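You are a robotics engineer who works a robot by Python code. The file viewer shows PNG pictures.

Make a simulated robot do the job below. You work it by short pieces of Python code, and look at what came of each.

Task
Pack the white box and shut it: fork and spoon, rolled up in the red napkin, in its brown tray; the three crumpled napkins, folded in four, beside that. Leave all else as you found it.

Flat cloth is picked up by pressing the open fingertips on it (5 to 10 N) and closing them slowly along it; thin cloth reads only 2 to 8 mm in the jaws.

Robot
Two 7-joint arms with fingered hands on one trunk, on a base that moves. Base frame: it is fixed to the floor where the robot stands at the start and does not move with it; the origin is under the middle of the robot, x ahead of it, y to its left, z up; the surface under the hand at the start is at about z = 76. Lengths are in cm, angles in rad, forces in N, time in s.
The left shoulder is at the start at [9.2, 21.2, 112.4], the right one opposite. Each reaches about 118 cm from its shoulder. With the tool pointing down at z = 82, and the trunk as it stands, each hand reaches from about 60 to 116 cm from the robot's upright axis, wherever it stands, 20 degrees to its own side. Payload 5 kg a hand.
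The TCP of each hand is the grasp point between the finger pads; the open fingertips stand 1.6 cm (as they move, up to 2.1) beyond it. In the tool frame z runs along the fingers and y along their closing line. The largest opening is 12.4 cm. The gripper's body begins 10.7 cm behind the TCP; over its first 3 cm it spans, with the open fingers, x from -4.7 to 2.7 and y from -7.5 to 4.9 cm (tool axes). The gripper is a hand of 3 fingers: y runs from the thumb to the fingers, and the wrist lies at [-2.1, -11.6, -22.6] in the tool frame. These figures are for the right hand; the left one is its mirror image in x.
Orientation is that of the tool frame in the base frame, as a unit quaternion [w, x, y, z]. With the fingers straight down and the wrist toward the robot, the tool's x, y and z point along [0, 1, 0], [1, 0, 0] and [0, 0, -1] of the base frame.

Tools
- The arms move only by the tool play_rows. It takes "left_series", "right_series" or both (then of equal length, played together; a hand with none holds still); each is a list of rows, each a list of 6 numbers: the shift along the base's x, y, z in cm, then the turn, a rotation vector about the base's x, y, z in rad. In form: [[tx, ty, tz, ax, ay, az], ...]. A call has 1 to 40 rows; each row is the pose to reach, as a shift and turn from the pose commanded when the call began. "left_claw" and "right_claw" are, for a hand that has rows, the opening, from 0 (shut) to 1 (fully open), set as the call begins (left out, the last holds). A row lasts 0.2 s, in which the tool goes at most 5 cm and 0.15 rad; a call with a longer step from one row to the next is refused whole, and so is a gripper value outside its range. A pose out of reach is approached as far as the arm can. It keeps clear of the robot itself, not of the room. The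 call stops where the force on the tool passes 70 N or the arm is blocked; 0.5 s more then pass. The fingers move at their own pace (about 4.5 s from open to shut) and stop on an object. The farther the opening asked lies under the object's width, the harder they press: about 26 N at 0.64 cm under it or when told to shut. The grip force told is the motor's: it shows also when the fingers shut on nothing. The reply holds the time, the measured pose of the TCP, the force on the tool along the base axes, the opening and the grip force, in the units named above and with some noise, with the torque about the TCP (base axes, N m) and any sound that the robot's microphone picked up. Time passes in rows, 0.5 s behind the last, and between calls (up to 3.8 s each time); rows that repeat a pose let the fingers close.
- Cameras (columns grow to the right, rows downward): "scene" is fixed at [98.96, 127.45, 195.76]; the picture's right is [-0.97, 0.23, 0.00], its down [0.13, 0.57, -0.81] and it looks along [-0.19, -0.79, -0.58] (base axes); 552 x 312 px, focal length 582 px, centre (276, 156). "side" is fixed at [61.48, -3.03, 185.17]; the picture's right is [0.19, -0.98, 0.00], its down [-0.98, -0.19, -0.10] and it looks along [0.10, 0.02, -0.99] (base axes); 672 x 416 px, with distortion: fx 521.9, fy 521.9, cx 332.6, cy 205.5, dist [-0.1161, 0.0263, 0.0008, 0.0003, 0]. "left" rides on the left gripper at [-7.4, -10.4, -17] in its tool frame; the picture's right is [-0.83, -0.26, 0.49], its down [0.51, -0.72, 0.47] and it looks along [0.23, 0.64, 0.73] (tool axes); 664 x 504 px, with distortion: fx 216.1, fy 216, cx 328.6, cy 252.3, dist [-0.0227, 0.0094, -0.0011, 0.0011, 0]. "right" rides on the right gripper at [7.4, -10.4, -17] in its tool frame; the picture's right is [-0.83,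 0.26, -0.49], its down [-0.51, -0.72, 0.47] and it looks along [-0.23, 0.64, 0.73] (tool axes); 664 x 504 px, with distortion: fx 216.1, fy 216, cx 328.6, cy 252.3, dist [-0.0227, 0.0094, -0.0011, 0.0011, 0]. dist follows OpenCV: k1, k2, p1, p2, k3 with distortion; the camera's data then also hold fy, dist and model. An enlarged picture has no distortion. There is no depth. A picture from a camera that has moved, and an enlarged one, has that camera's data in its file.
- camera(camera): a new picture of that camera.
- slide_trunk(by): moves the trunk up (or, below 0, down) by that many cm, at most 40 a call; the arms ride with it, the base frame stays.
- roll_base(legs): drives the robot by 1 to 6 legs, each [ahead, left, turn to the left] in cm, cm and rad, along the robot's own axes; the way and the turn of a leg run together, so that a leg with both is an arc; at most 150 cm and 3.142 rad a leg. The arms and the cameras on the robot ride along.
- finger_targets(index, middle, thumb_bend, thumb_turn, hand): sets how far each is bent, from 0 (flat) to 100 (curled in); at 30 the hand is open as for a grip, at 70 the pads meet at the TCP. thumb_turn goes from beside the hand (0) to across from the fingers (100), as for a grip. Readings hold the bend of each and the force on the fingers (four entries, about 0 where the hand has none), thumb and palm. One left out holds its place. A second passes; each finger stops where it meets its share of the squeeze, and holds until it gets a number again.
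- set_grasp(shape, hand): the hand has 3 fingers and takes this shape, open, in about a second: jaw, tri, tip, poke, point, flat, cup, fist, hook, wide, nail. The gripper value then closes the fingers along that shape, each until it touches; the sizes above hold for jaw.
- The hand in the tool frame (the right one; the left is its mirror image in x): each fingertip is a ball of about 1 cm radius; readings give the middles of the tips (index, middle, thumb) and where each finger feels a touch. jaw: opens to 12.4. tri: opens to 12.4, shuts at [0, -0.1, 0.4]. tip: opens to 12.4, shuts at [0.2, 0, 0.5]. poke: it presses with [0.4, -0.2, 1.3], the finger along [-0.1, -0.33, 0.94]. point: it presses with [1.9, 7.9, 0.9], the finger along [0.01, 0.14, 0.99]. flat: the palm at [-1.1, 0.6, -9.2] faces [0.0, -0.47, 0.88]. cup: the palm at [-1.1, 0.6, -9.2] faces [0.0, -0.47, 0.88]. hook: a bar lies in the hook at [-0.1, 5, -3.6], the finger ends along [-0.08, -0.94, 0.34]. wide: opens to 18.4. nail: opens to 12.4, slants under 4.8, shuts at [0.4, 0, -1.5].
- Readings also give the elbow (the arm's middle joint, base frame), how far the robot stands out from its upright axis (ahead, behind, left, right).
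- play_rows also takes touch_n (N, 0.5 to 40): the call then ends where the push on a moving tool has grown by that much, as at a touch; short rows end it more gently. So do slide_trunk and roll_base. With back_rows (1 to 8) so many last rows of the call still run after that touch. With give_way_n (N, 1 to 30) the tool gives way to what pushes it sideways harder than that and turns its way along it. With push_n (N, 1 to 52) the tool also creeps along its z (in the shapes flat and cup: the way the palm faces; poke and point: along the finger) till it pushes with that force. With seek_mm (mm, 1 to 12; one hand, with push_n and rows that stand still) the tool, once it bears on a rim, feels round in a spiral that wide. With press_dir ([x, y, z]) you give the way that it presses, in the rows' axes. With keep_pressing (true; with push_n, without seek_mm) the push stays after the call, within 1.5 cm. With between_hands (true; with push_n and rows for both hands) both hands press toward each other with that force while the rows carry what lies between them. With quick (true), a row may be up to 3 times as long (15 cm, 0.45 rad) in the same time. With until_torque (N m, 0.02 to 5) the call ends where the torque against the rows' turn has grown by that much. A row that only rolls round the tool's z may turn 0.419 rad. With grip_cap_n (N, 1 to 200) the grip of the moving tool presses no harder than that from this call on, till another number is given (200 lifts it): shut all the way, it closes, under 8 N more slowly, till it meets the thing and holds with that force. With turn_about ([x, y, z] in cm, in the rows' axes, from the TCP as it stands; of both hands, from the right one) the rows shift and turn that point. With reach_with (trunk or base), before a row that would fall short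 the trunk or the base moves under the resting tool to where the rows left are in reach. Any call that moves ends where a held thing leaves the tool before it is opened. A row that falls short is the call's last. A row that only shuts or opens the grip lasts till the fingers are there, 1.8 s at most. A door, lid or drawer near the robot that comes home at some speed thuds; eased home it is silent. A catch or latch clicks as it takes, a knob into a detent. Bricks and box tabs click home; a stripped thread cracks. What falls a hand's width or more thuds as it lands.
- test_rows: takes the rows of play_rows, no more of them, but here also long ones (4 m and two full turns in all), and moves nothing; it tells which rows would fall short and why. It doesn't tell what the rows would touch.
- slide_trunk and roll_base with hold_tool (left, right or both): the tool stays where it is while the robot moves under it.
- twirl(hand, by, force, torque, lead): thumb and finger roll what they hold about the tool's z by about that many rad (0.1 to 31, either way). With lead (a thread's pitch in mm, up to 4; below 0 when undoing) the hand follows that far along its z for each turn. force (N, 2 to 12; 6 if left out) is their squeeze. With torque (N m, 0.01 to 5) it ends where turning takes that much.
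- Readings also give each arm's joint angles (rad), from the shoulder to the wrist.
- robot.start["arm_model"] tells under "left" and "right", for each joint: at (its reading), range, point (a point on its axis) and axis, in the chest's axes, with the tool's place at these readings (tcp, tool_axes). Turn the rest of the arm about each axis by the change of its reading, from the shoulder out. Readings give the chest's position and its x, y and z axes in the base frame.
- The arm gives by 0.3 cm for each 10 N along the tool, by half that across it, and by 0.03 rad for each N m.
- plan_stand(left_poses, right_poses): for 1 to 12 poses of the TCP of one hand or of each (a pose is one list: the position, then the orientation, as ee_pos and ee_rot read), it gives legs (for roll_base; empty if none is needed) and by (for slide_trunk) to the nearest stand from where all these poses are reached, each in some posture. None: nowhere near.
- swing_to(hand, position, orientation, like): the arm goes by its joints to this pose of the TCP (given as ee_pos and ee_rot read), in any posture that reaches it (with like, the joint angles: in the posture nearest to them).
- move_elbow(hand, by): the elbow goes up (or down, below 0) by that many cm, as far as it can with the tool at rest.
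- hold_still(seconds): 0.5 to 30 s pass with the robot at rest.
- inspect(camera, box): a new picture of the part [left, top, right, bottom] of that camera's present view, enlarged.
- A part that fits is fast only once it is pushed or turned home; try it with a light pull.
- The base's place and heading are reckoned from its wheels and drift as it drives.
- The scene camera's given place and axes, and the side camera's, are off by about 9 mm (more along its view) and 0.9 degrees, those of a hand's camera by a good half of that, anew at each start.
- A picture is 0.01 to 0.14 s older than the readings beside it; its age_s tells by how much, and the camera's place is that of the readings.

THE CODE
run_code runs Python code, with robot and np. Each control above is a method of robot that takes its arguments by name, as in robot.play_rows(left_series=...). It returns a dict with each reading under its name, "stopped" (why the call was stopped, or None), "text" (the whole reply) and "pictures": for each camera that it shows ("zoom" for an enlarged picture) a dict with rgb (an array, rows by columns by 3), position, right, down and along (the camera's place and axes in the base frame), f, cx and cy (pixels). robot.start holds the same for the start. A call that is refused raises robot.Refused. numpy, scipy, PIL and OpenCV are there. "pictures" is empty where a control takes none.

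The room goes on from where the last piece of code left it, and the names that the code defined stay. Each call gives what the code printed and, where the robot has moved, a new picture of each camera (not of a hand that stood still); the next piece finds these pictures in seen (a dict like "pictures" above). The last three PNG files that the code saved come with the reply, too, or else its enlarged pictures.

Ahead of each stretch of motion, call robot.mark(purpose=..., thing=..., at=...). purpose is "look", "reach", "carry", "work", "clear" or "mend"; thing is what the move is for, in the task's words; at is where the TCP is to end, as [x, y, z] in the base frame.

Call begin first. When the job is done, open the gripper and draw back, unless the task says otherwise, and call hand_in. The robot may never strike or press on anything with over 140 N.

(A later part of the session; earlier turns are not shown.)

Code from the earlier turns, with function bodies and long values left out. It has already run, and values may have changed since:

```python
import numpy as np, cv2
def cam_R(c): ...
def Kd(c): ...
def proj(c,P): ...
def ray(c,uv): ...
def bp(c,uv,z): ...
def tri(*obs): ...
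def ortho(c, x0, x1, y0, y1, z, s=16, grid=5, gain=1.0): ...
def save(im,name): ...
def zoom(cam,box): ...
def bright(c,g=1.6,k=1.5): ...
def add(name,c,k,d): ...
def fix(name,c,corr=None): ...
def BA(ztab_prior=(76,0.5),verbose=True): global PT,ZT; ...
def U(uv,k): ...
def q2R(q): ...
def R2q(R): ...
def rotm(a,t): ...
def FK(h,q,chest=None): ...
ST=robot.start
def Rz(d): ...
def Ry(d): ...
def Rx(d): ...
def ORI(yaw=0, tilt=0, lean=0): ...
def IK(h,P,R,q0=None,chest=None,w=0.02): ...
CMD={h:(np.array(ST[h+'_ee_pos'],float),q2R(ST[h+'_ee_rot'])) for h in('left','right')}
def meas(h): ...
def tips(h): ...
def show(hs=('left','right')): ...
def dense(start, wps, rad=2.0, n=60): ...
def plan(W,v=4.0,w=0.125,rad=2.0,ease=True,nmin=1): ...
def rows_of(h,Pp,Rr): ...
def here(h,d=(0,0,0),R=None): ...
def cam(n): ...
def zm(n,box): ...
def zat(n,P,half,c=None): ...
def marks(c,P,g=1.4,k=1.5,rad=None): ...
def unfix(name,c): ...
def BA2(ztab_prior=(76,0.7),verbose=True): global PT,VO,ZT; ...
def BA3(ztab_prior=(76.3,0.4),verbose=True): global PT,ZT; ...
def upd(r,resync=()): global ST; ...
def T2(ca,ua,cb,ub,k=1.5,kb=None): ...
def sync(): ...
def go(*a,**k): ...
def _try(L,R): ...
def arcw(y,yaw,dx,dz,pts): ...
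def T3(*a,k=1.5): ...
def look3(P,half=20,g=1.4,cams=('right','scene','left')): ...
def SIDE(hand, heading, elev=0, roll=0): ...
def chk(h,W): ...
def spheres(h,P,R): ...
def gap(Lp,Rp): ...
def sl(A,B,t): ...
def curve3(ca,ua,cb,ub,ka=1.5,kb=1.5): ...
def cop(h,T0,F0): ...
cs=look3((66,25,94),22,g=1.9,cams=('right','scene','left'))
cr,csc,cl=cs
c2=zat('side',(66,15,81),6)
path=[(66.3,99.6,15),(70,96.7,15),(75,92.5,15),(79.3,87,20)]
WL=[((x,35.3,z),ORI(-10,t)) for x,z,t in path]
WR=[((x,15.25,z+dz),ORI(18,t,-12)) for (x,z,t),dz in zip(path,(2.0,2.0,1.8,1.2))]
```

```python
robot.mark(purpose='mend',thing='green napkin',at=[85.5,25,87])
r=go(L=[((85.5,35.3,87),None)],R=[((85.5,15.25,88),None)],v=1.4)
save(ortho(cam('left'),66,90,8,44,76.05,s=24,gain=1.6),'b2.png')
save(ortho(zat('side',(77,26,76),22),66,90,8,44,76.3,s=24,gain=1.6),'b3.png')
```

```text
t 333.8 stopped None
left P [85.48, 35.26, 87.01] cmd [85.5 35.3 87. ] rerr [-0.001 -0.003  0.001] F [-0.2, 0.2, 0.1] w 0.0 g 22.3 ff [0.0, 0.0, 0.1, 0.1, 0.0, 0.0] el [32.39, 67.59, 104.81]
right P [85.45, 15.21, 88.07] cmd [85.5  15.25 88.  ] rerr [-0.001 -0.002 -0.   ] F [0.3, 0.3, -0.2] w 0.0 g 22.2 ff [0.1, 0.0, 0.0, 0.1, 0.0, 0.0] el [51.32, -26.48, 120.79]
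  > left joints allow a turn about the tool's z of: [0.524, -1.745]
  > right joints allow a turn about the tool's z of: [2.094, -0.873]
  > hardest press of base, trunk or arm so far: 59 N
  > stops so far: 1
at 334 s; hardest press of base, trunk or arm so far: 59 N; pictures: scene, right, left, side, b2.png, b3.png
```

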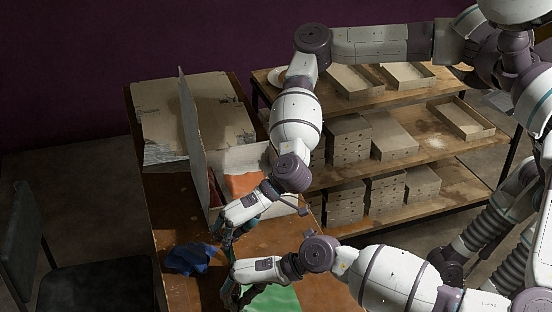

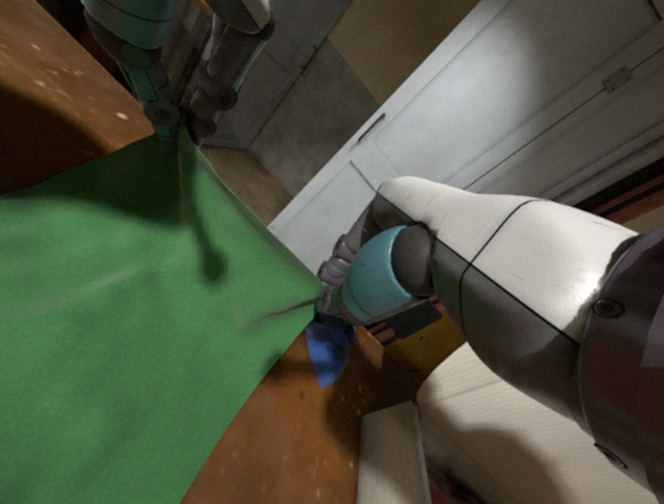

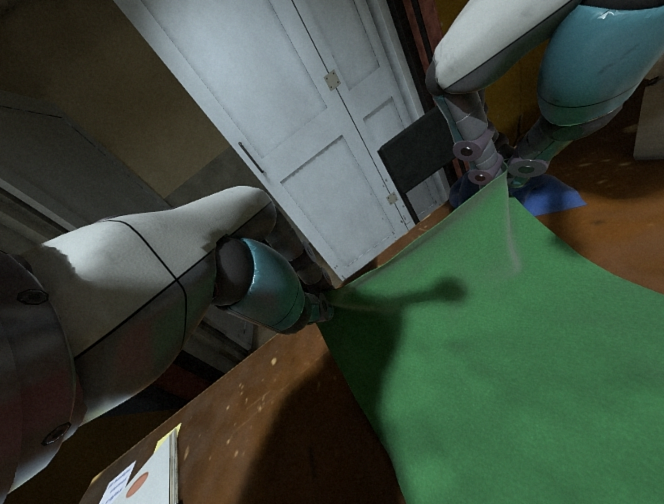

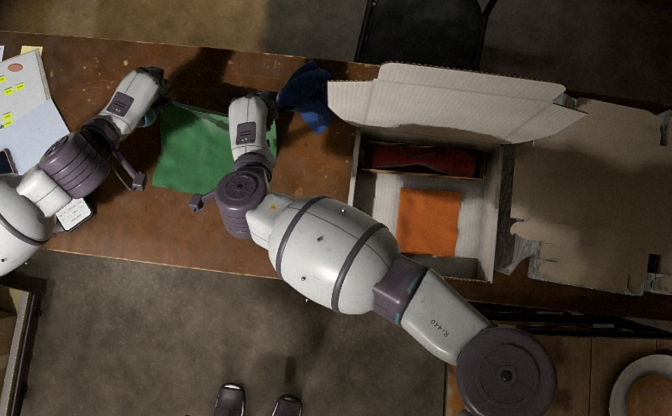

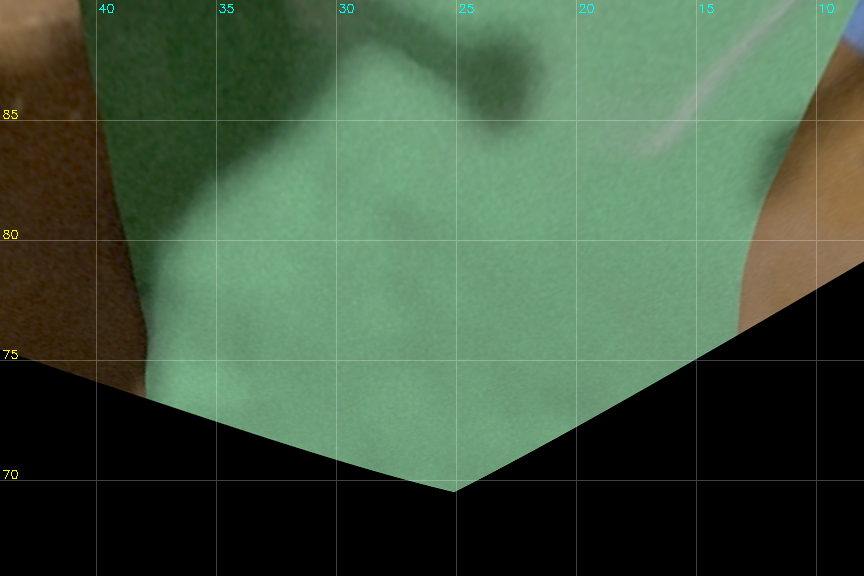

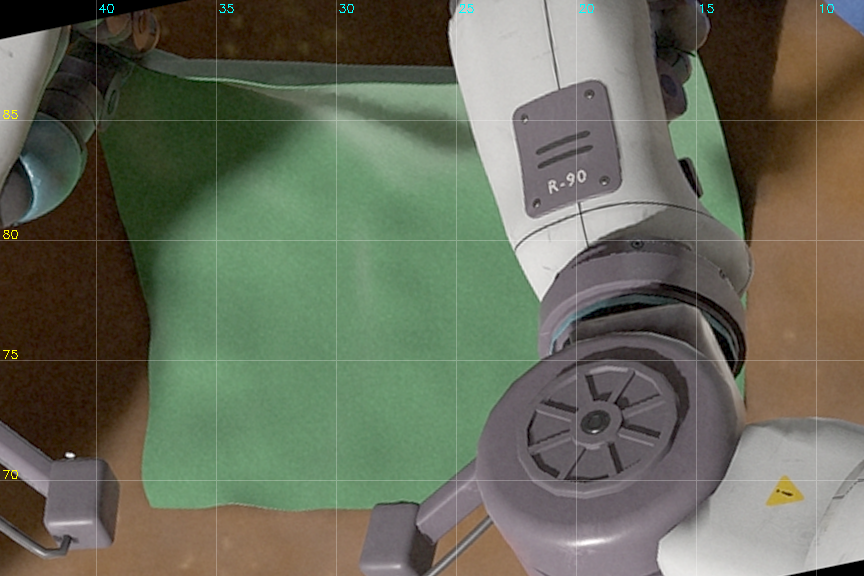

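```python
pl=[(81,35.4,87,22),(77.5,35.5,85.4,27),(74.6,35.6,82.7,32),(72.7,35.6,80.3,35),(72.1,35.6,79.2,35)]
pr=[(81.2,15.3,88,22),(77.8,15.4,86.3,27),(74.9,15.5,83.4,32),(73.0,15.5,80.9,35),(72.4,15.5,79.8,35)]
WL=[((x,y,z),ORI(-10,t)) for x,y,z,t in pl];WR=[((x,y,z),ORI(18,t,-12)) for x,y,z,t in pr]
print([gap(a,b)[0] for a,b in zip(WL,WR)])
robot.mark(purpose='work',thing='green napkin',at=[72.2,25,79.4])
r=go(L=WL,R=WR,v=1.3,w=0.1,rad=2)
cs=look3((74,26,78),18,g=1.7,cams=('right','side','left'))
save(ortho(cs[1],64,88,8,44,76.7,s=24,gain=1.6),'a2.png')
```

```text
[np.float64(4.9), np.float64(5.3), np.float64(5.7), np.float64(5.9), np.float64(5.9)]
t 337.3 stopped None
left P [72.13, 35.62, 79.23] cmd [72.1 35.6 79.2] rerr [0.001 0.002 0.003] F [-0.5, -0.1, 0.2] w 0.0 g 22.4 ff [0.0, 0.0, 0.0, 0.0, 0.0, 0.0] el [17.7, 70.6, 98.21]
right P [72.43, 15.53, 79.72] cmd [72.4 15.5 79.8] rerr [-0.001 -0.002  0.004] F [0.3, 0.3, -0.4] w 0.0 g 22.4 ff [0.0, 0.0, 0.1, 0.0, 0.0, 0.0] el [47.89, -28.88, 110.6]
  > left joints allow a turn about the tool's z of: [5.236, -2.967]
  > right joints allow a turn about the tool's z of: [2.793, -1.571]
  > hardest press of base, trunk or arm so far: 59 N
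  > stops so far: 1
at 337 s; hardest press of base, trunk or arm so far: 59 N; pictures: scene, right, left, side, a1.png, a3.png, a2.png
```

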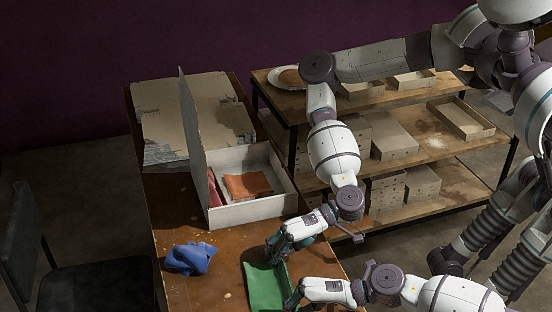

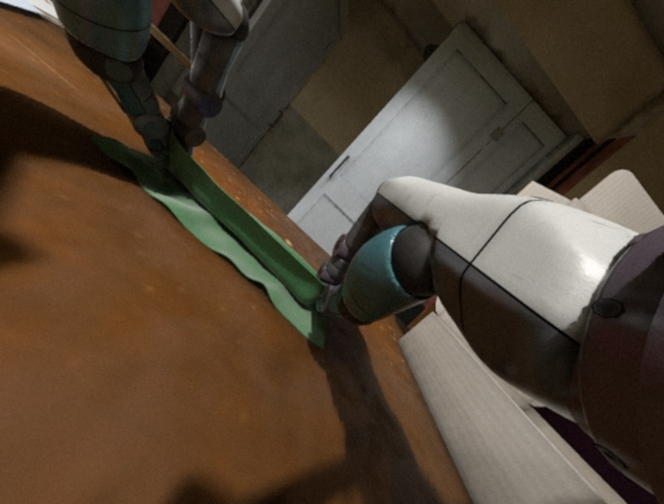

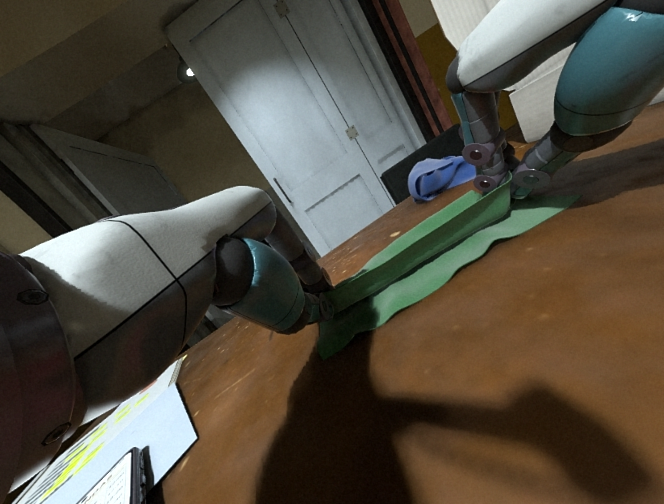

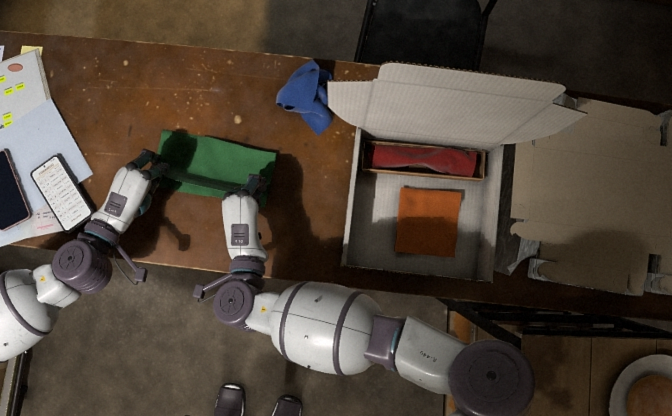

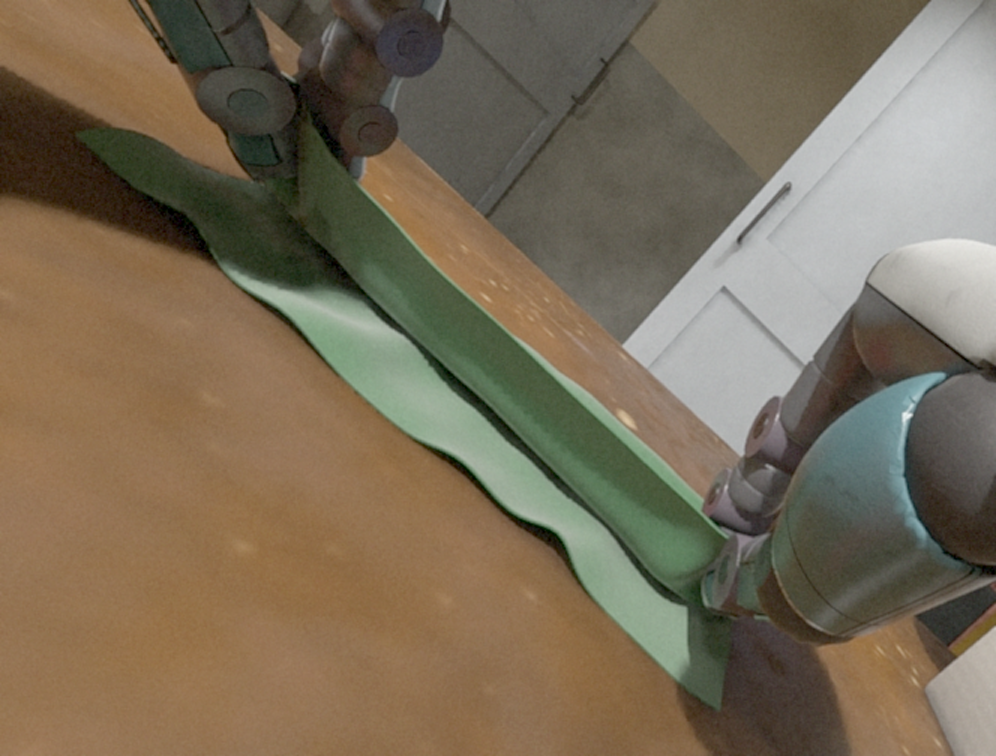

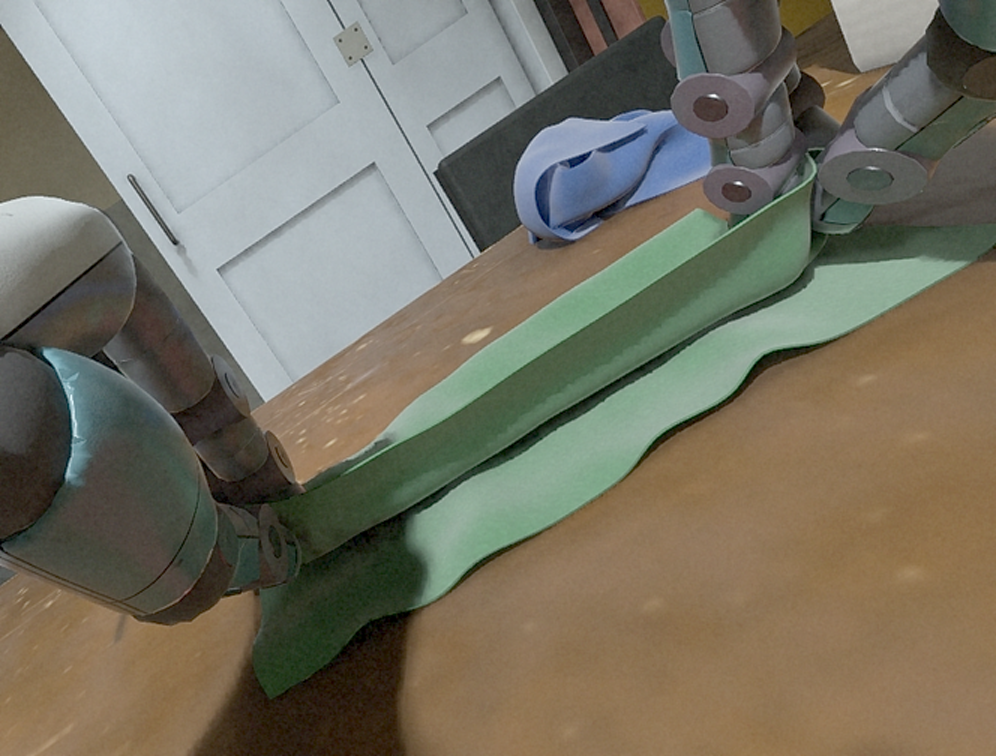

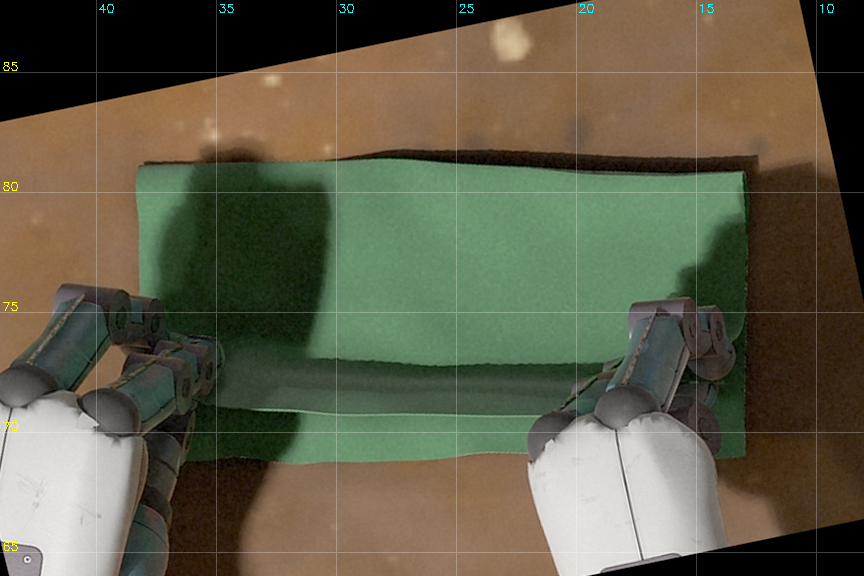

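```python
robot.mark(purpose='clear',thing='green napkin',at=[71,25,85])
r=go(L=[here('left',(0.3,0,0.5))],R=[here('right',(0.3,0,0.4))],lc=3.0,rc=3.0,nmin=4,quiet=True)
WL=[((70.8,36.4,83.5),ORI(-10,30)),((72,40,88),ORI(-15,22)),((76,44,91),ORI(-25,15))]
WR=[((71.1,15,84),ORI(19,30,-9)),((72.8,18,87),ORI(50,15)),((75.2,26,83),ORI(90,0.7))]
print([gap(a,b)[0] for a,b in zip(WL,WR)])
robot.mark(purpose='reach',thing='green napkin',at=[75.2,26,78.3])
r=go(L=WL,R=WR,lc=4.0,rc=5.5,v=2.0,w=0.13,rad=2.5)
save(ortho(cam('right'),64,88,8,44,76.7,s=24,gain=1.6),'b1.png')
save(ortho(cam('left'),64,88,8,44,76.3,s=24,gain=1.6),'b2.png')
save(bright(zat('scene',(75,24,76),18),1.6,2),'b3.png')
```

```text
[np.float64(8.0), np.float64(14.5), np.float64(9.5)]
t 342.4 stopped None
left P [76.08, 44.07, 91.08] cmd [76. 44. 91.] rerr [-0.001 -0.005 -0.001] F [-0.2, -0.3, -0.4] w 4.06 g 0.1 ff [0.0, 0.0, 0.0, 0.0, 0.0, 0.0] el [24.01, 76.31, 114.89]
right P [75.21, 26.04, 83.05] cmd [75.2 26.  83. ] rerr [-0. -0. -0.] F [0.1, 0.0, -0.3] w 5.22 g 0.1 ff [0.1, 0.1, 0.0, 0.1, 0.1, 0.0] el [53.8, -8.51, 135.3]
  > left joints allow a turn about the tool's z of: [3.142, -2.618]
  > right joints allow a turn about the tool's z of: [0.349, -5.585]
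  > hardest press of base, trunk or arm so far: 59 N
  > stops so far: 1
at 342 s; hardest press of base, trunk or arm so far: 59 N; pictures: scene, right, left, side, b1.png, b2.png, b3.png
```

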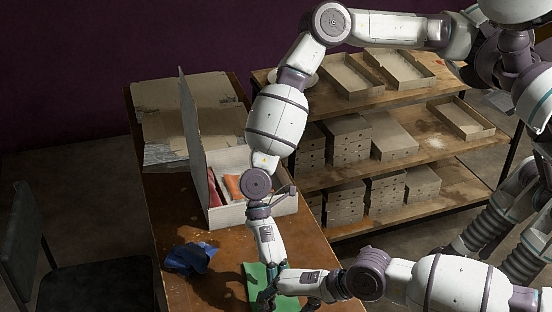

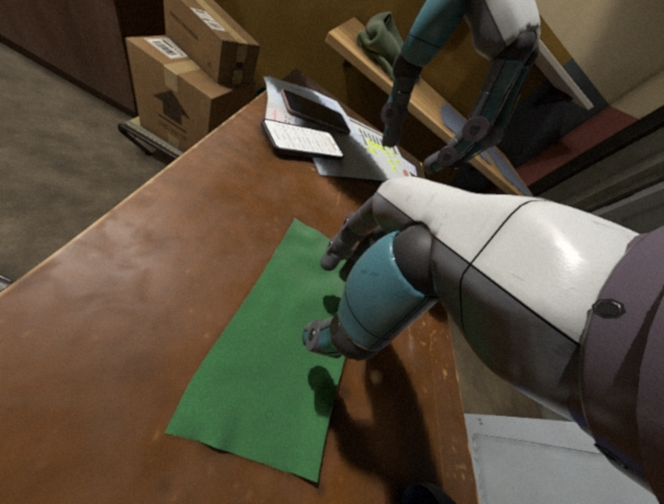

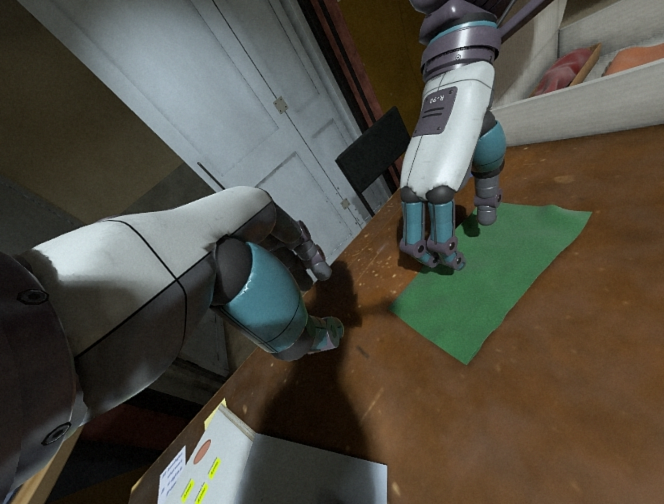

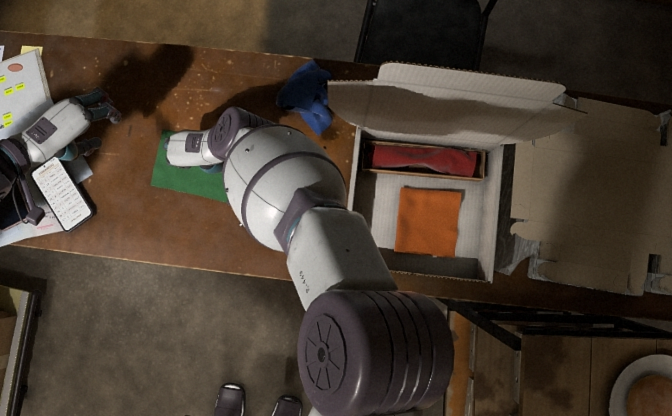

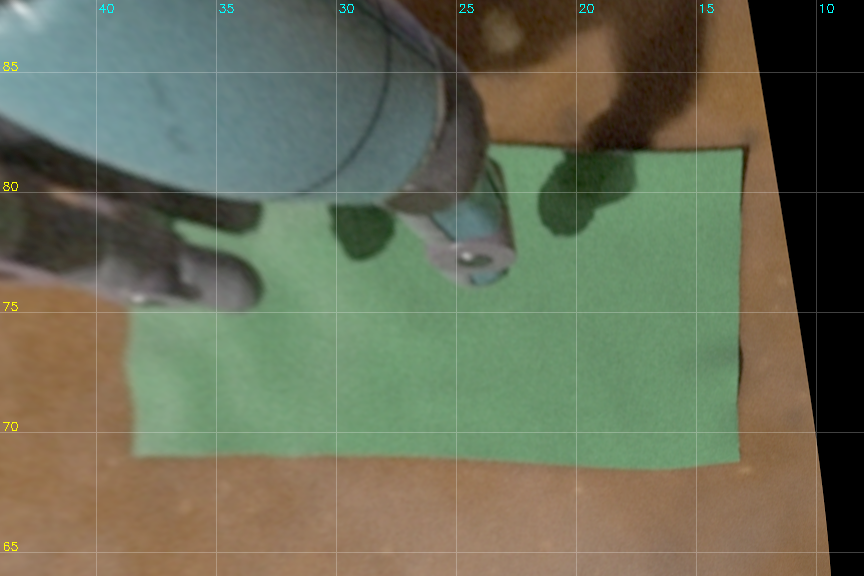

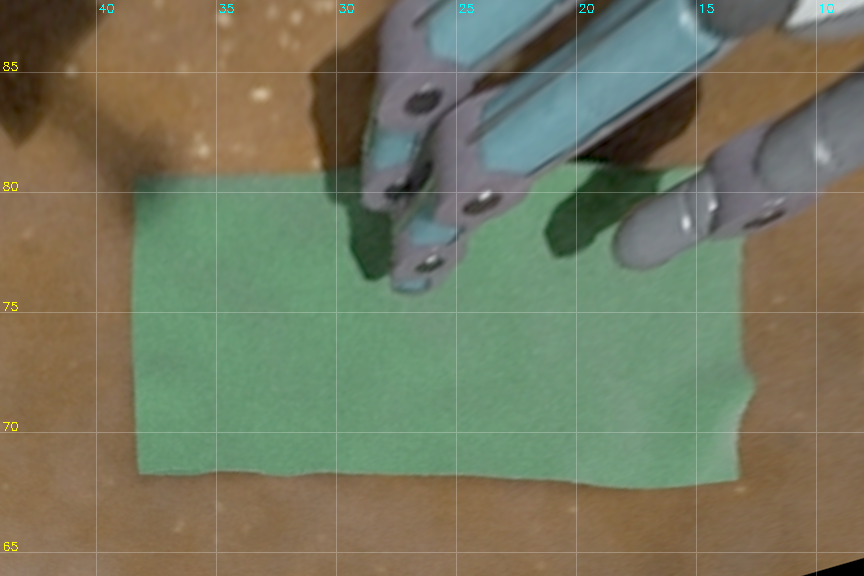

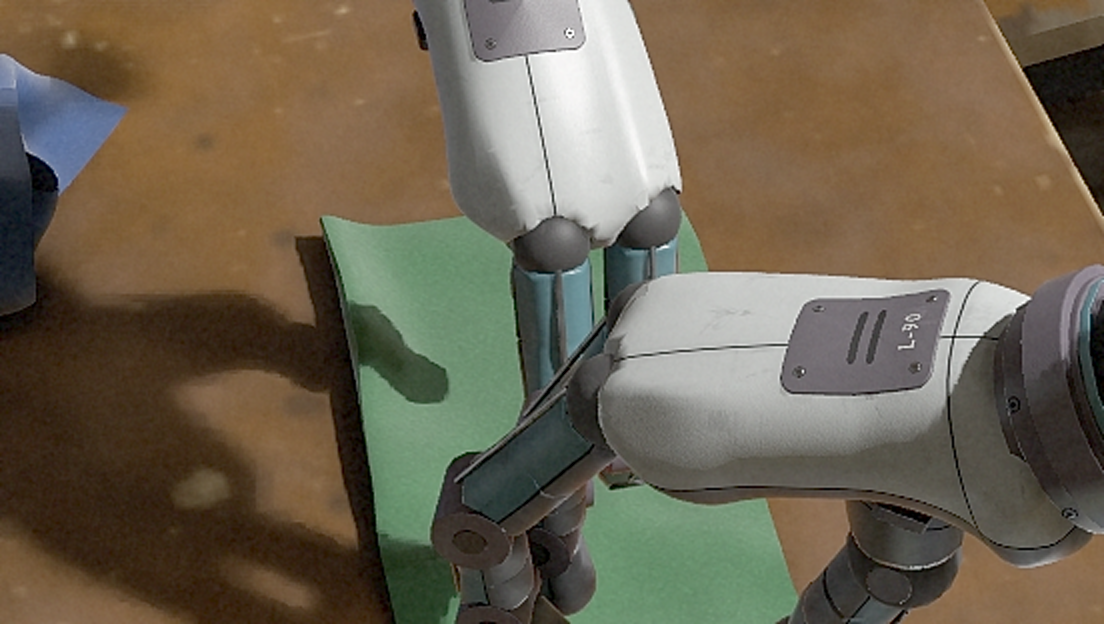

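```python
def flat_pinch(h,P,yaw,tilt,gain=0.19,cap=24):
    key={'left':'L','right':'R'}[h]
    go(**{key:[((P[0],P[1],P[2]+1.8),ORI(yaw,tilt)),(P,ORI(yaw,tilt))]},v=1.5,rad=0.5,quiet=True)
    T0=np.array(ST[h+'_wrist_torque']);F0=np.array(ST[h+'_contact_force'])
    d=np.array([np.cos(np.radians(yaw)),np.sin(np.radians(yaw))])
    def c():
        T=np.array(ST[h+'_wrist_torque'])-T0;F=np.array(ST[h+'_contact_force'])-F0
        p=np.array([-100*(T[1]+0.015*F[0]),100*(T[0]-0.015*F[1])])/F[2];print('F',F.round(1),'cop toward fingers',round(p@d,1),'tips z',tips(h)[:,2].round(2));return p@d
    go(**{key:[here(h)]},nmin=5,push_n=9,quiet=True)
    return c
c=flat_pinch('right',(75.2,25.85,78.7),90,0.7);e=c()
if abs(e)<3.0:
    robot.mark(purpose='work',thing='green napkin',at=[75.2,25.85,78.2])
    r=go(R=[(CMD['right'][0],ORI(90,0.7+0.19*e))],rc=0,nmin=1,hold=10,push_n=9,grip_cap_n=24)
cs=look3((75,26,78),16,g=1.7,cams=('right','scene','left'))
```

```text
F [-0.4 -0.6  9.6] cop toward fingers -1.2 tips z [77.81 77.77 77.87]
t 347.7 stopped None
right P [75.28, 25.8, 78.3] cmd [75.27 25.83 78.02] rerr [-0.002 -0.002 -0.004] F [0.4, -2.0, 9.2] w 0.0 g 24.1 ff [0.0, 0.0, 0.1, 0.1, 1.2, 0.1] el [54.6, -10.31, 129.79]
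  > right joints allow a turn about the tool's z of: [0.349, -2.443]
  > hardest press of base, trunk or arm so far: 59 N
  > stops so far: 1
at 348 s; hardest press of base, trunk or arm so far: 59 N; pictures: scene, right, side, a1.png, a2.png, a3.png
```

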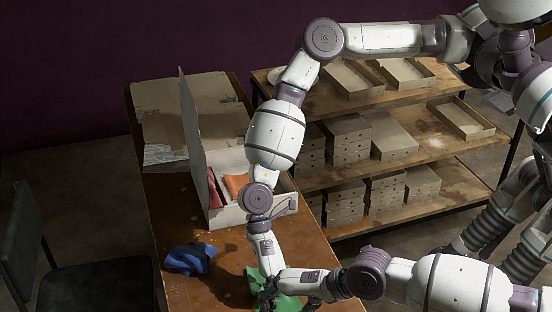

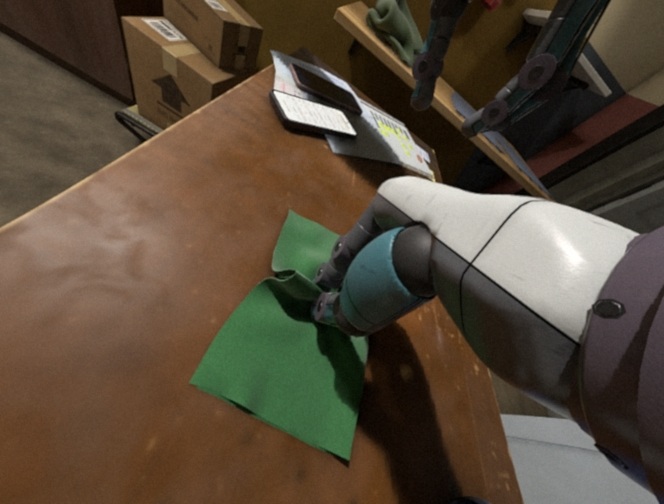

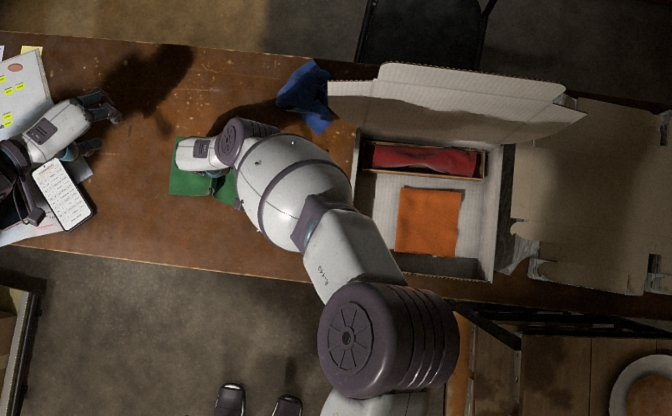

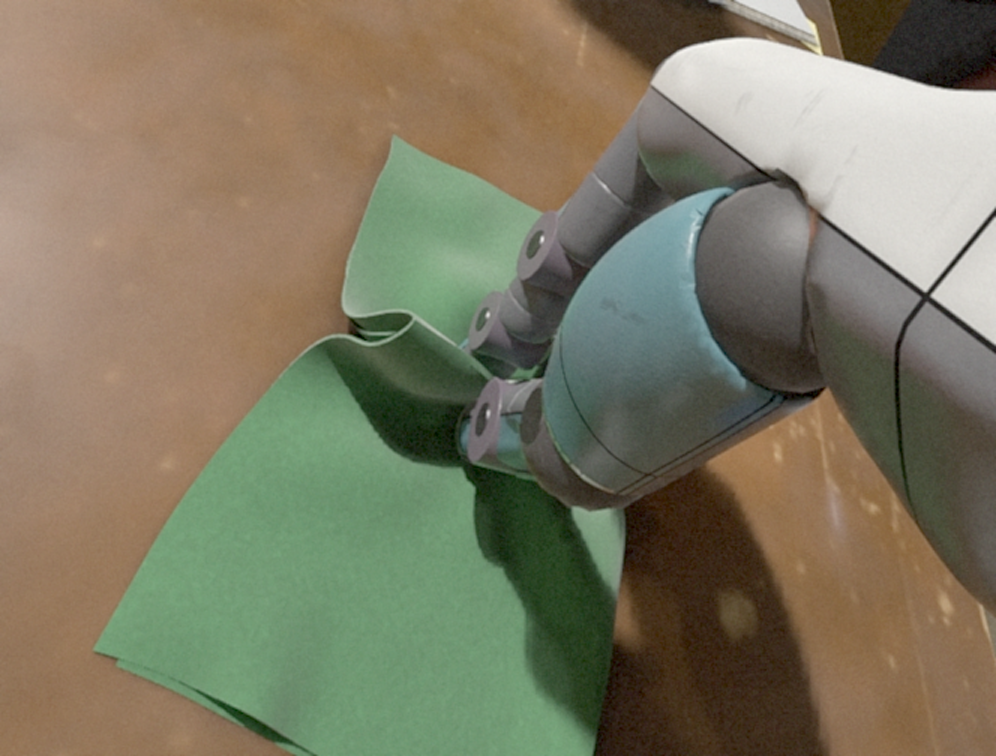

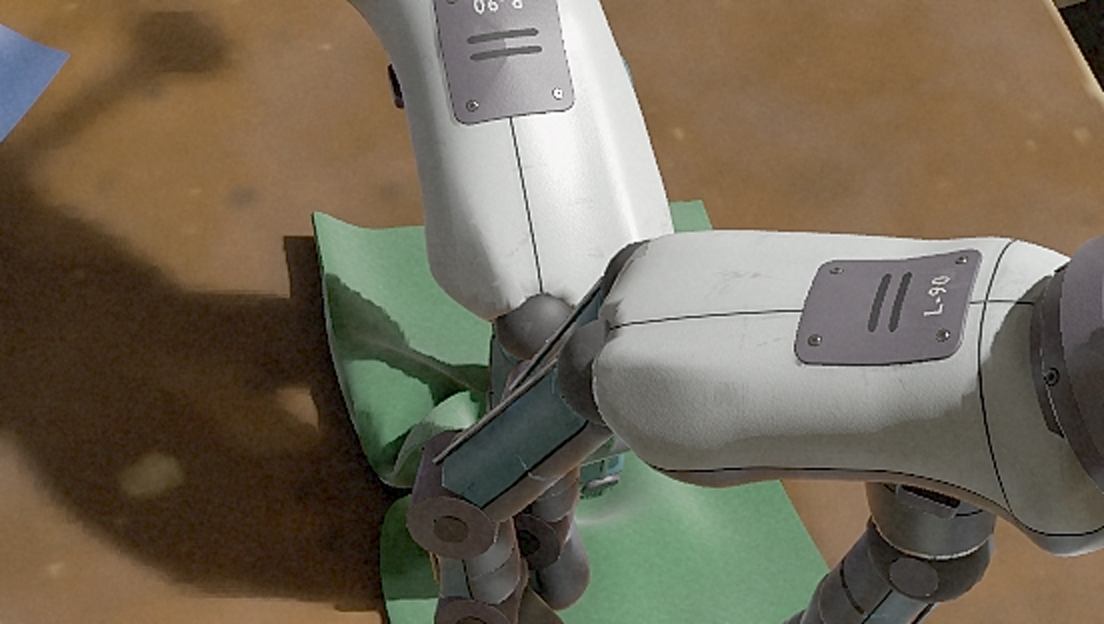

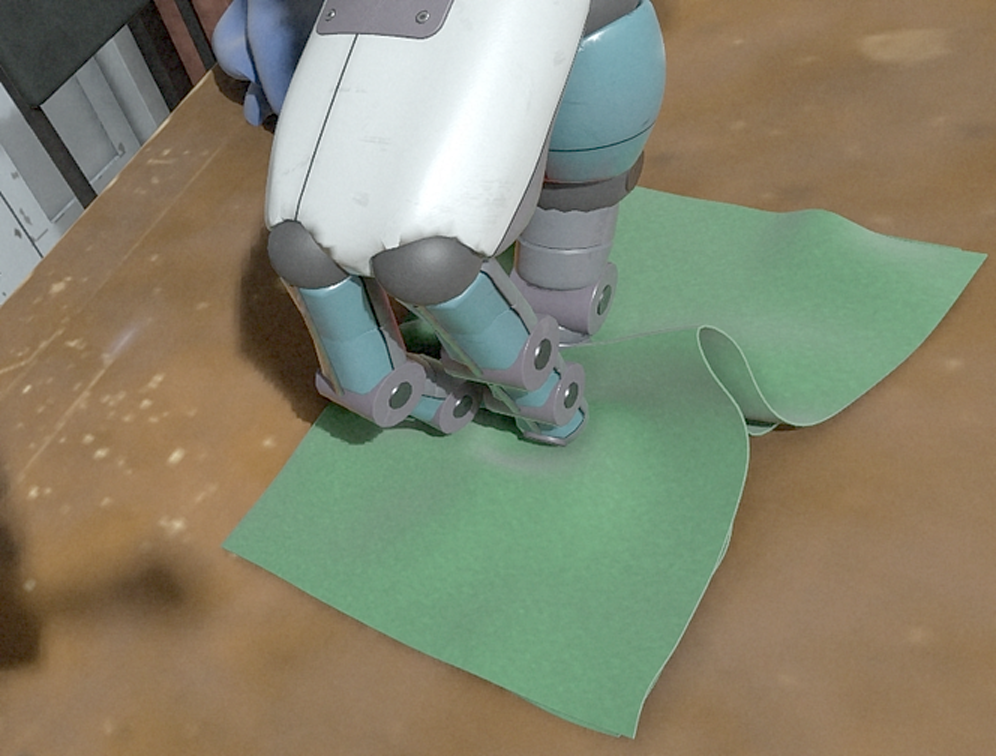

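```python
robot.mark(purpose='carry',thing='green napkin',at=[73,-20,80.5])
r=go(R=[((75.2,25.8,86),ORI(90,0)),((75,24.5,94),ORI(91,0)),((74,16,100.5),ORI(93,0))],v=2.0,rad=3)
cs=look3((74,16,94),13,g=1.7,cams=('right','scene','left'))
```

```text
t 351.4 stopped None
right P [73.91, 16.08, 100.32] cmd [ 74.   16.  100.5] rerr [ 0.008 -0.004 -0.002] F [0.3, 0.0, -0.4] w 0.0 g 23.9 ff [0.0, 0.0, 0.1, 0.0, 0.1, 0.1] el [49.5, -25.99, 140.19]
  > right joints allow a turn about the tool's z of: [0.524, -5.585]
  > hardest press of base, trunk or arm so far: 59 N
  > stops so far: 1
at 352 s; hardest press of base, trunk or arm so far: 59 N; pictures: scene, right, side, a1.png, a2.png, a3.png
```

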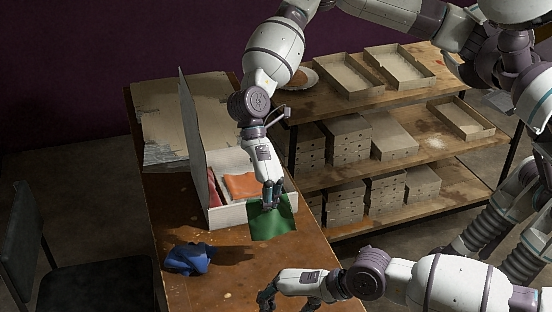

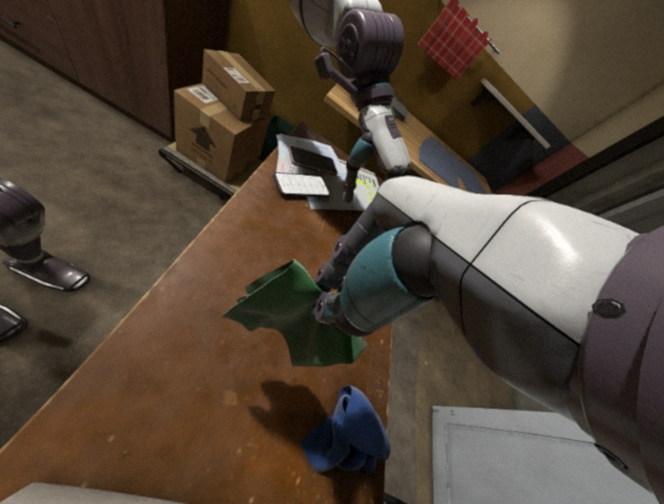

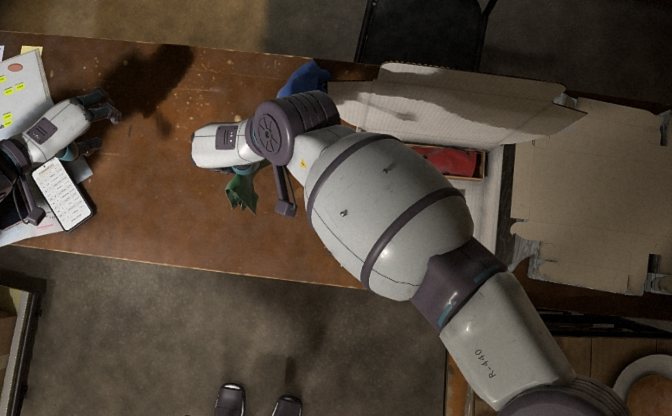

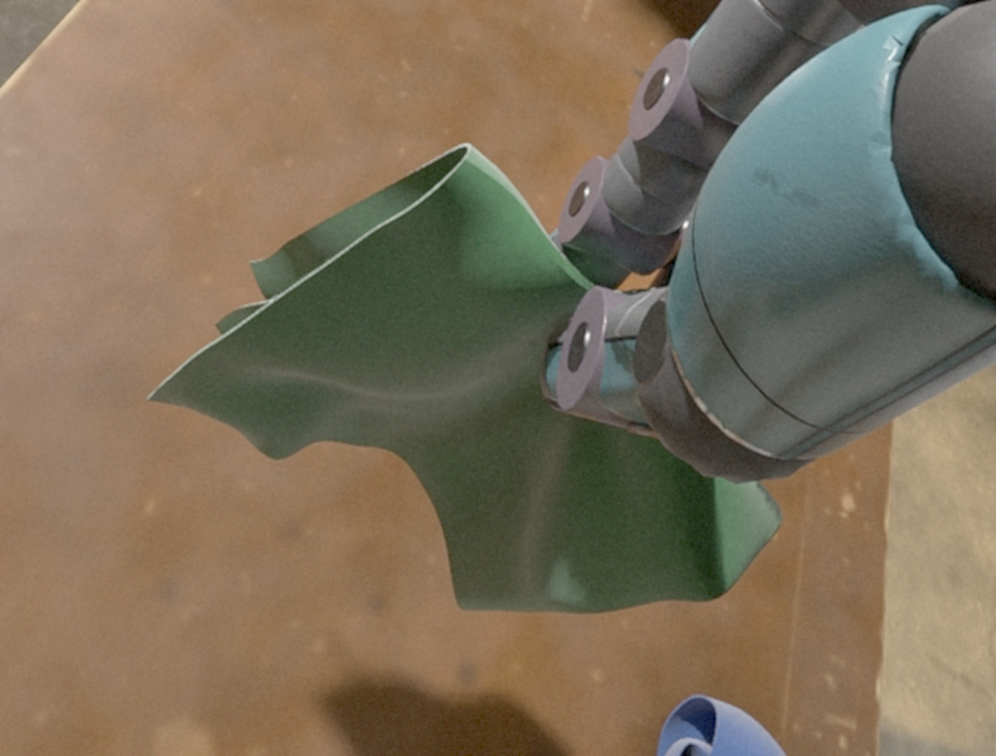

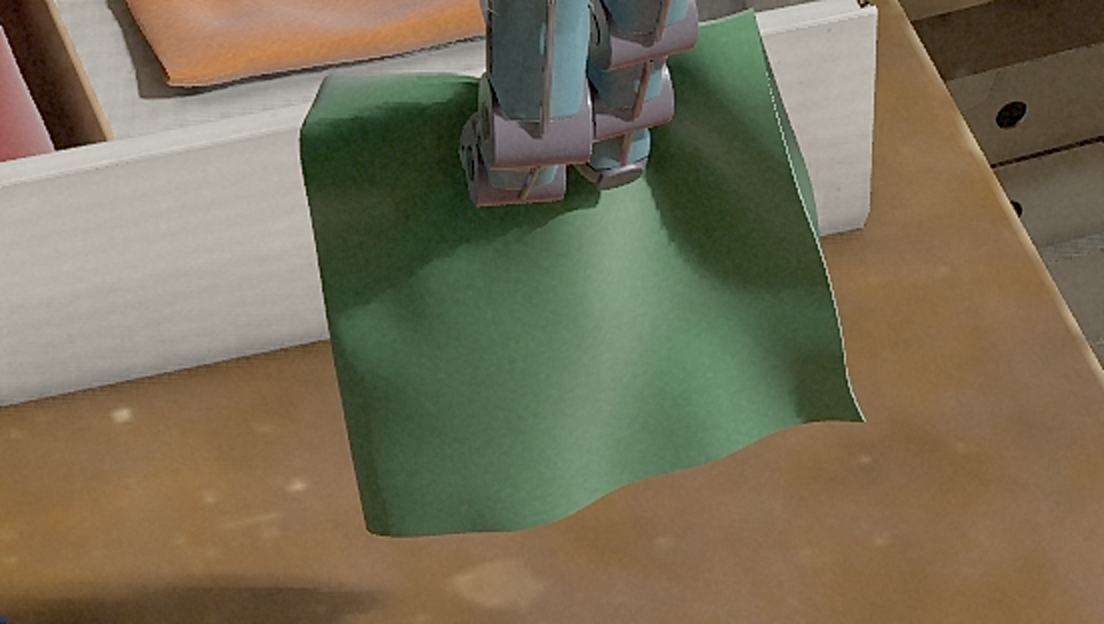

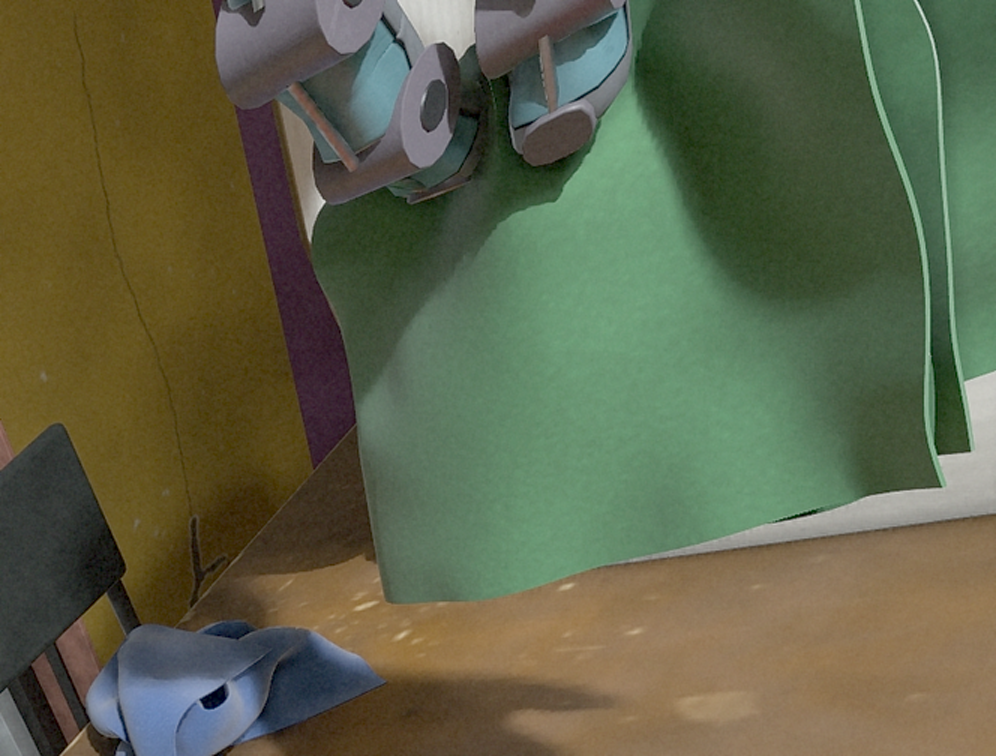

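```python
cr,csc,cl=cs
print('L far',tri((cl,U((388,602),1.5)),(csc,U((370,533),2))))
print('L near',tri((cl,U((944,487),1.5)),(csc,U((864,421),2)),(cr,U((250,263),1.5))))
print('L near inner',tri((cl,U((972,450),1.5)),(cr,U((217,326),1.5))))
print('ridge near',tri((cr,U((468,145),1.5)),(csc,U((752,10),2))))
print('R near',bp(cr,U((148,400),1.5),89),'R far',bp(cr,U((460,608),1.5),89))
save(ortho(zat('side',(74,16,92),14),62,86,4,28,90,s=30,gain=1.6),'b1.png')
```

```text
L far (array([78.48, 15.18, 86.98]), [array([ 0.5, -1.2]), array([-0.1,  1.1])])
L near (array([66.51, 16.9 , 89.71]), [array([-20.8,  -1.5]), array([2.3, 2.8]), array([-9., -1.])])
L near inner (array([66.68, 15.1 , 89.27]), [array([-21.6,   3.8]), array([-10.,  -3.])])
ridge near (array([ 69.31,  15.79, 102.28]), [array([2., 2.]), array([ 1.8, -0.1])])
R near [[66.71157234 12.71715276 89.        ]] R far [[76.98590751 11.76455324 89.        ]]
at 352 s; hardest press of base, trunk or arm so far: 59 N; pictures: b1.png
```

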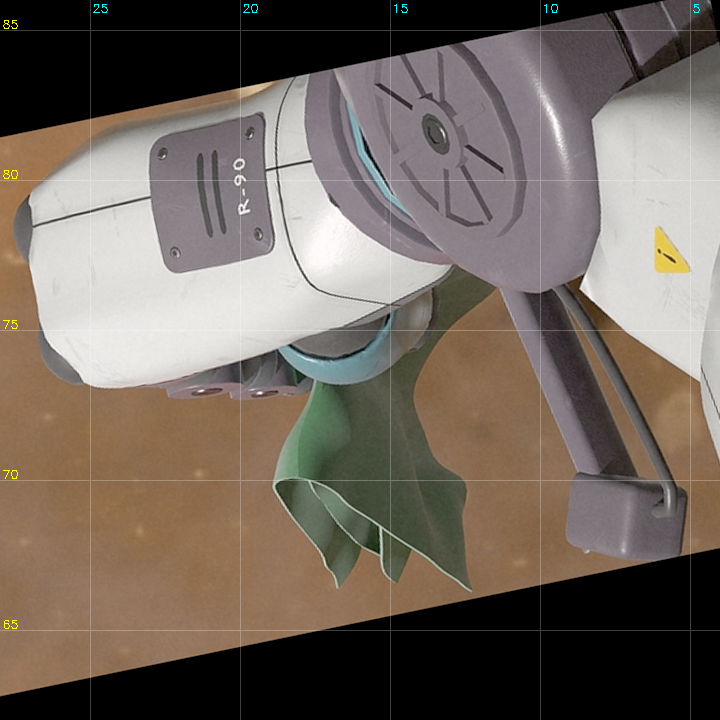

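```python
Rb=ORI(94.8,0,-10)
WR=[((72.8,3,102.5),ORI(94,0,-6)),((72.3,-7.3,100),Rb),((72.3,-8,94.5),Rb),((72.2,-5.9,90.8),Rb)]
WL=[((78,39,91),ORI(-32,14)),((80.5,33,90.5),ORI(-41,12)),((82.5,28,90),ORI(-50,11)),((84.5,23,89),ORI(-60,10))]
print([gap(a,b)[0] for a,b in zip(WL,WR)]);chk('left',WL[-1:])
r=go(L=WL,R=WR,v=2.4,rad=2.5)
c1=zat('side',(91,8,78),11);save(bright(c1,1.8,1.5),'b1.png')
c2=zat('scene',(73,-8,84),14);save(bright(c2,1.6,2),'b2.png')
c3=zat('right',(72,-8,82),12);save(bright(c3,1.8,1.5),'b3.png')
```

```text
[np.float64(27.8), np.float64(31.7), np.float64(27.1), np.float64(21.1)]
left [84.5 23.  89. ] [ 1.6   0.72 -1.27  1.44  1.65 -0.8  -0.54] 0.0 [[42.0, 62.0, 112.0], [79.0, 37.0, 109.0]]
t 355.9 stopped None
left P [84.44, 22.98, 89.05] cmd [84.5 23.  89. ] rerr [ 0.005  0.007 -0.   ] F [0.5, -0.1, -0.1] w 4.06 g 0.0 ff [0.0, 0.1, 0.1, 0.0, 0.0, 0.0] el [41.8, 61.59, 110.21]
right P [72.19, -5.88, 90.78] cmd [72.2 -5.9 90.8] rerr [-0.01   0.004  0.004] F [0.0, 0.1, -0.4] w 0.0 g 24.0 ff [0.1, 0.1, 0.1, 0.0, 0.0, 0.0] el [40.51, -42.91, 132.21]
  > left joints allow a turn about the tool's z of: [2.443, -3.316]
  > right joints allow a turn about the tool's z of: [0.524, -5.411]
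  > hardest press of base, trunk or arm so far: 59 N
  > stops so far: 1
at 357 s; hardest press of base, trunk or arm so far: 59 N; pictures: scene, right, left, side, b1.png, b2.png, b3.png
```

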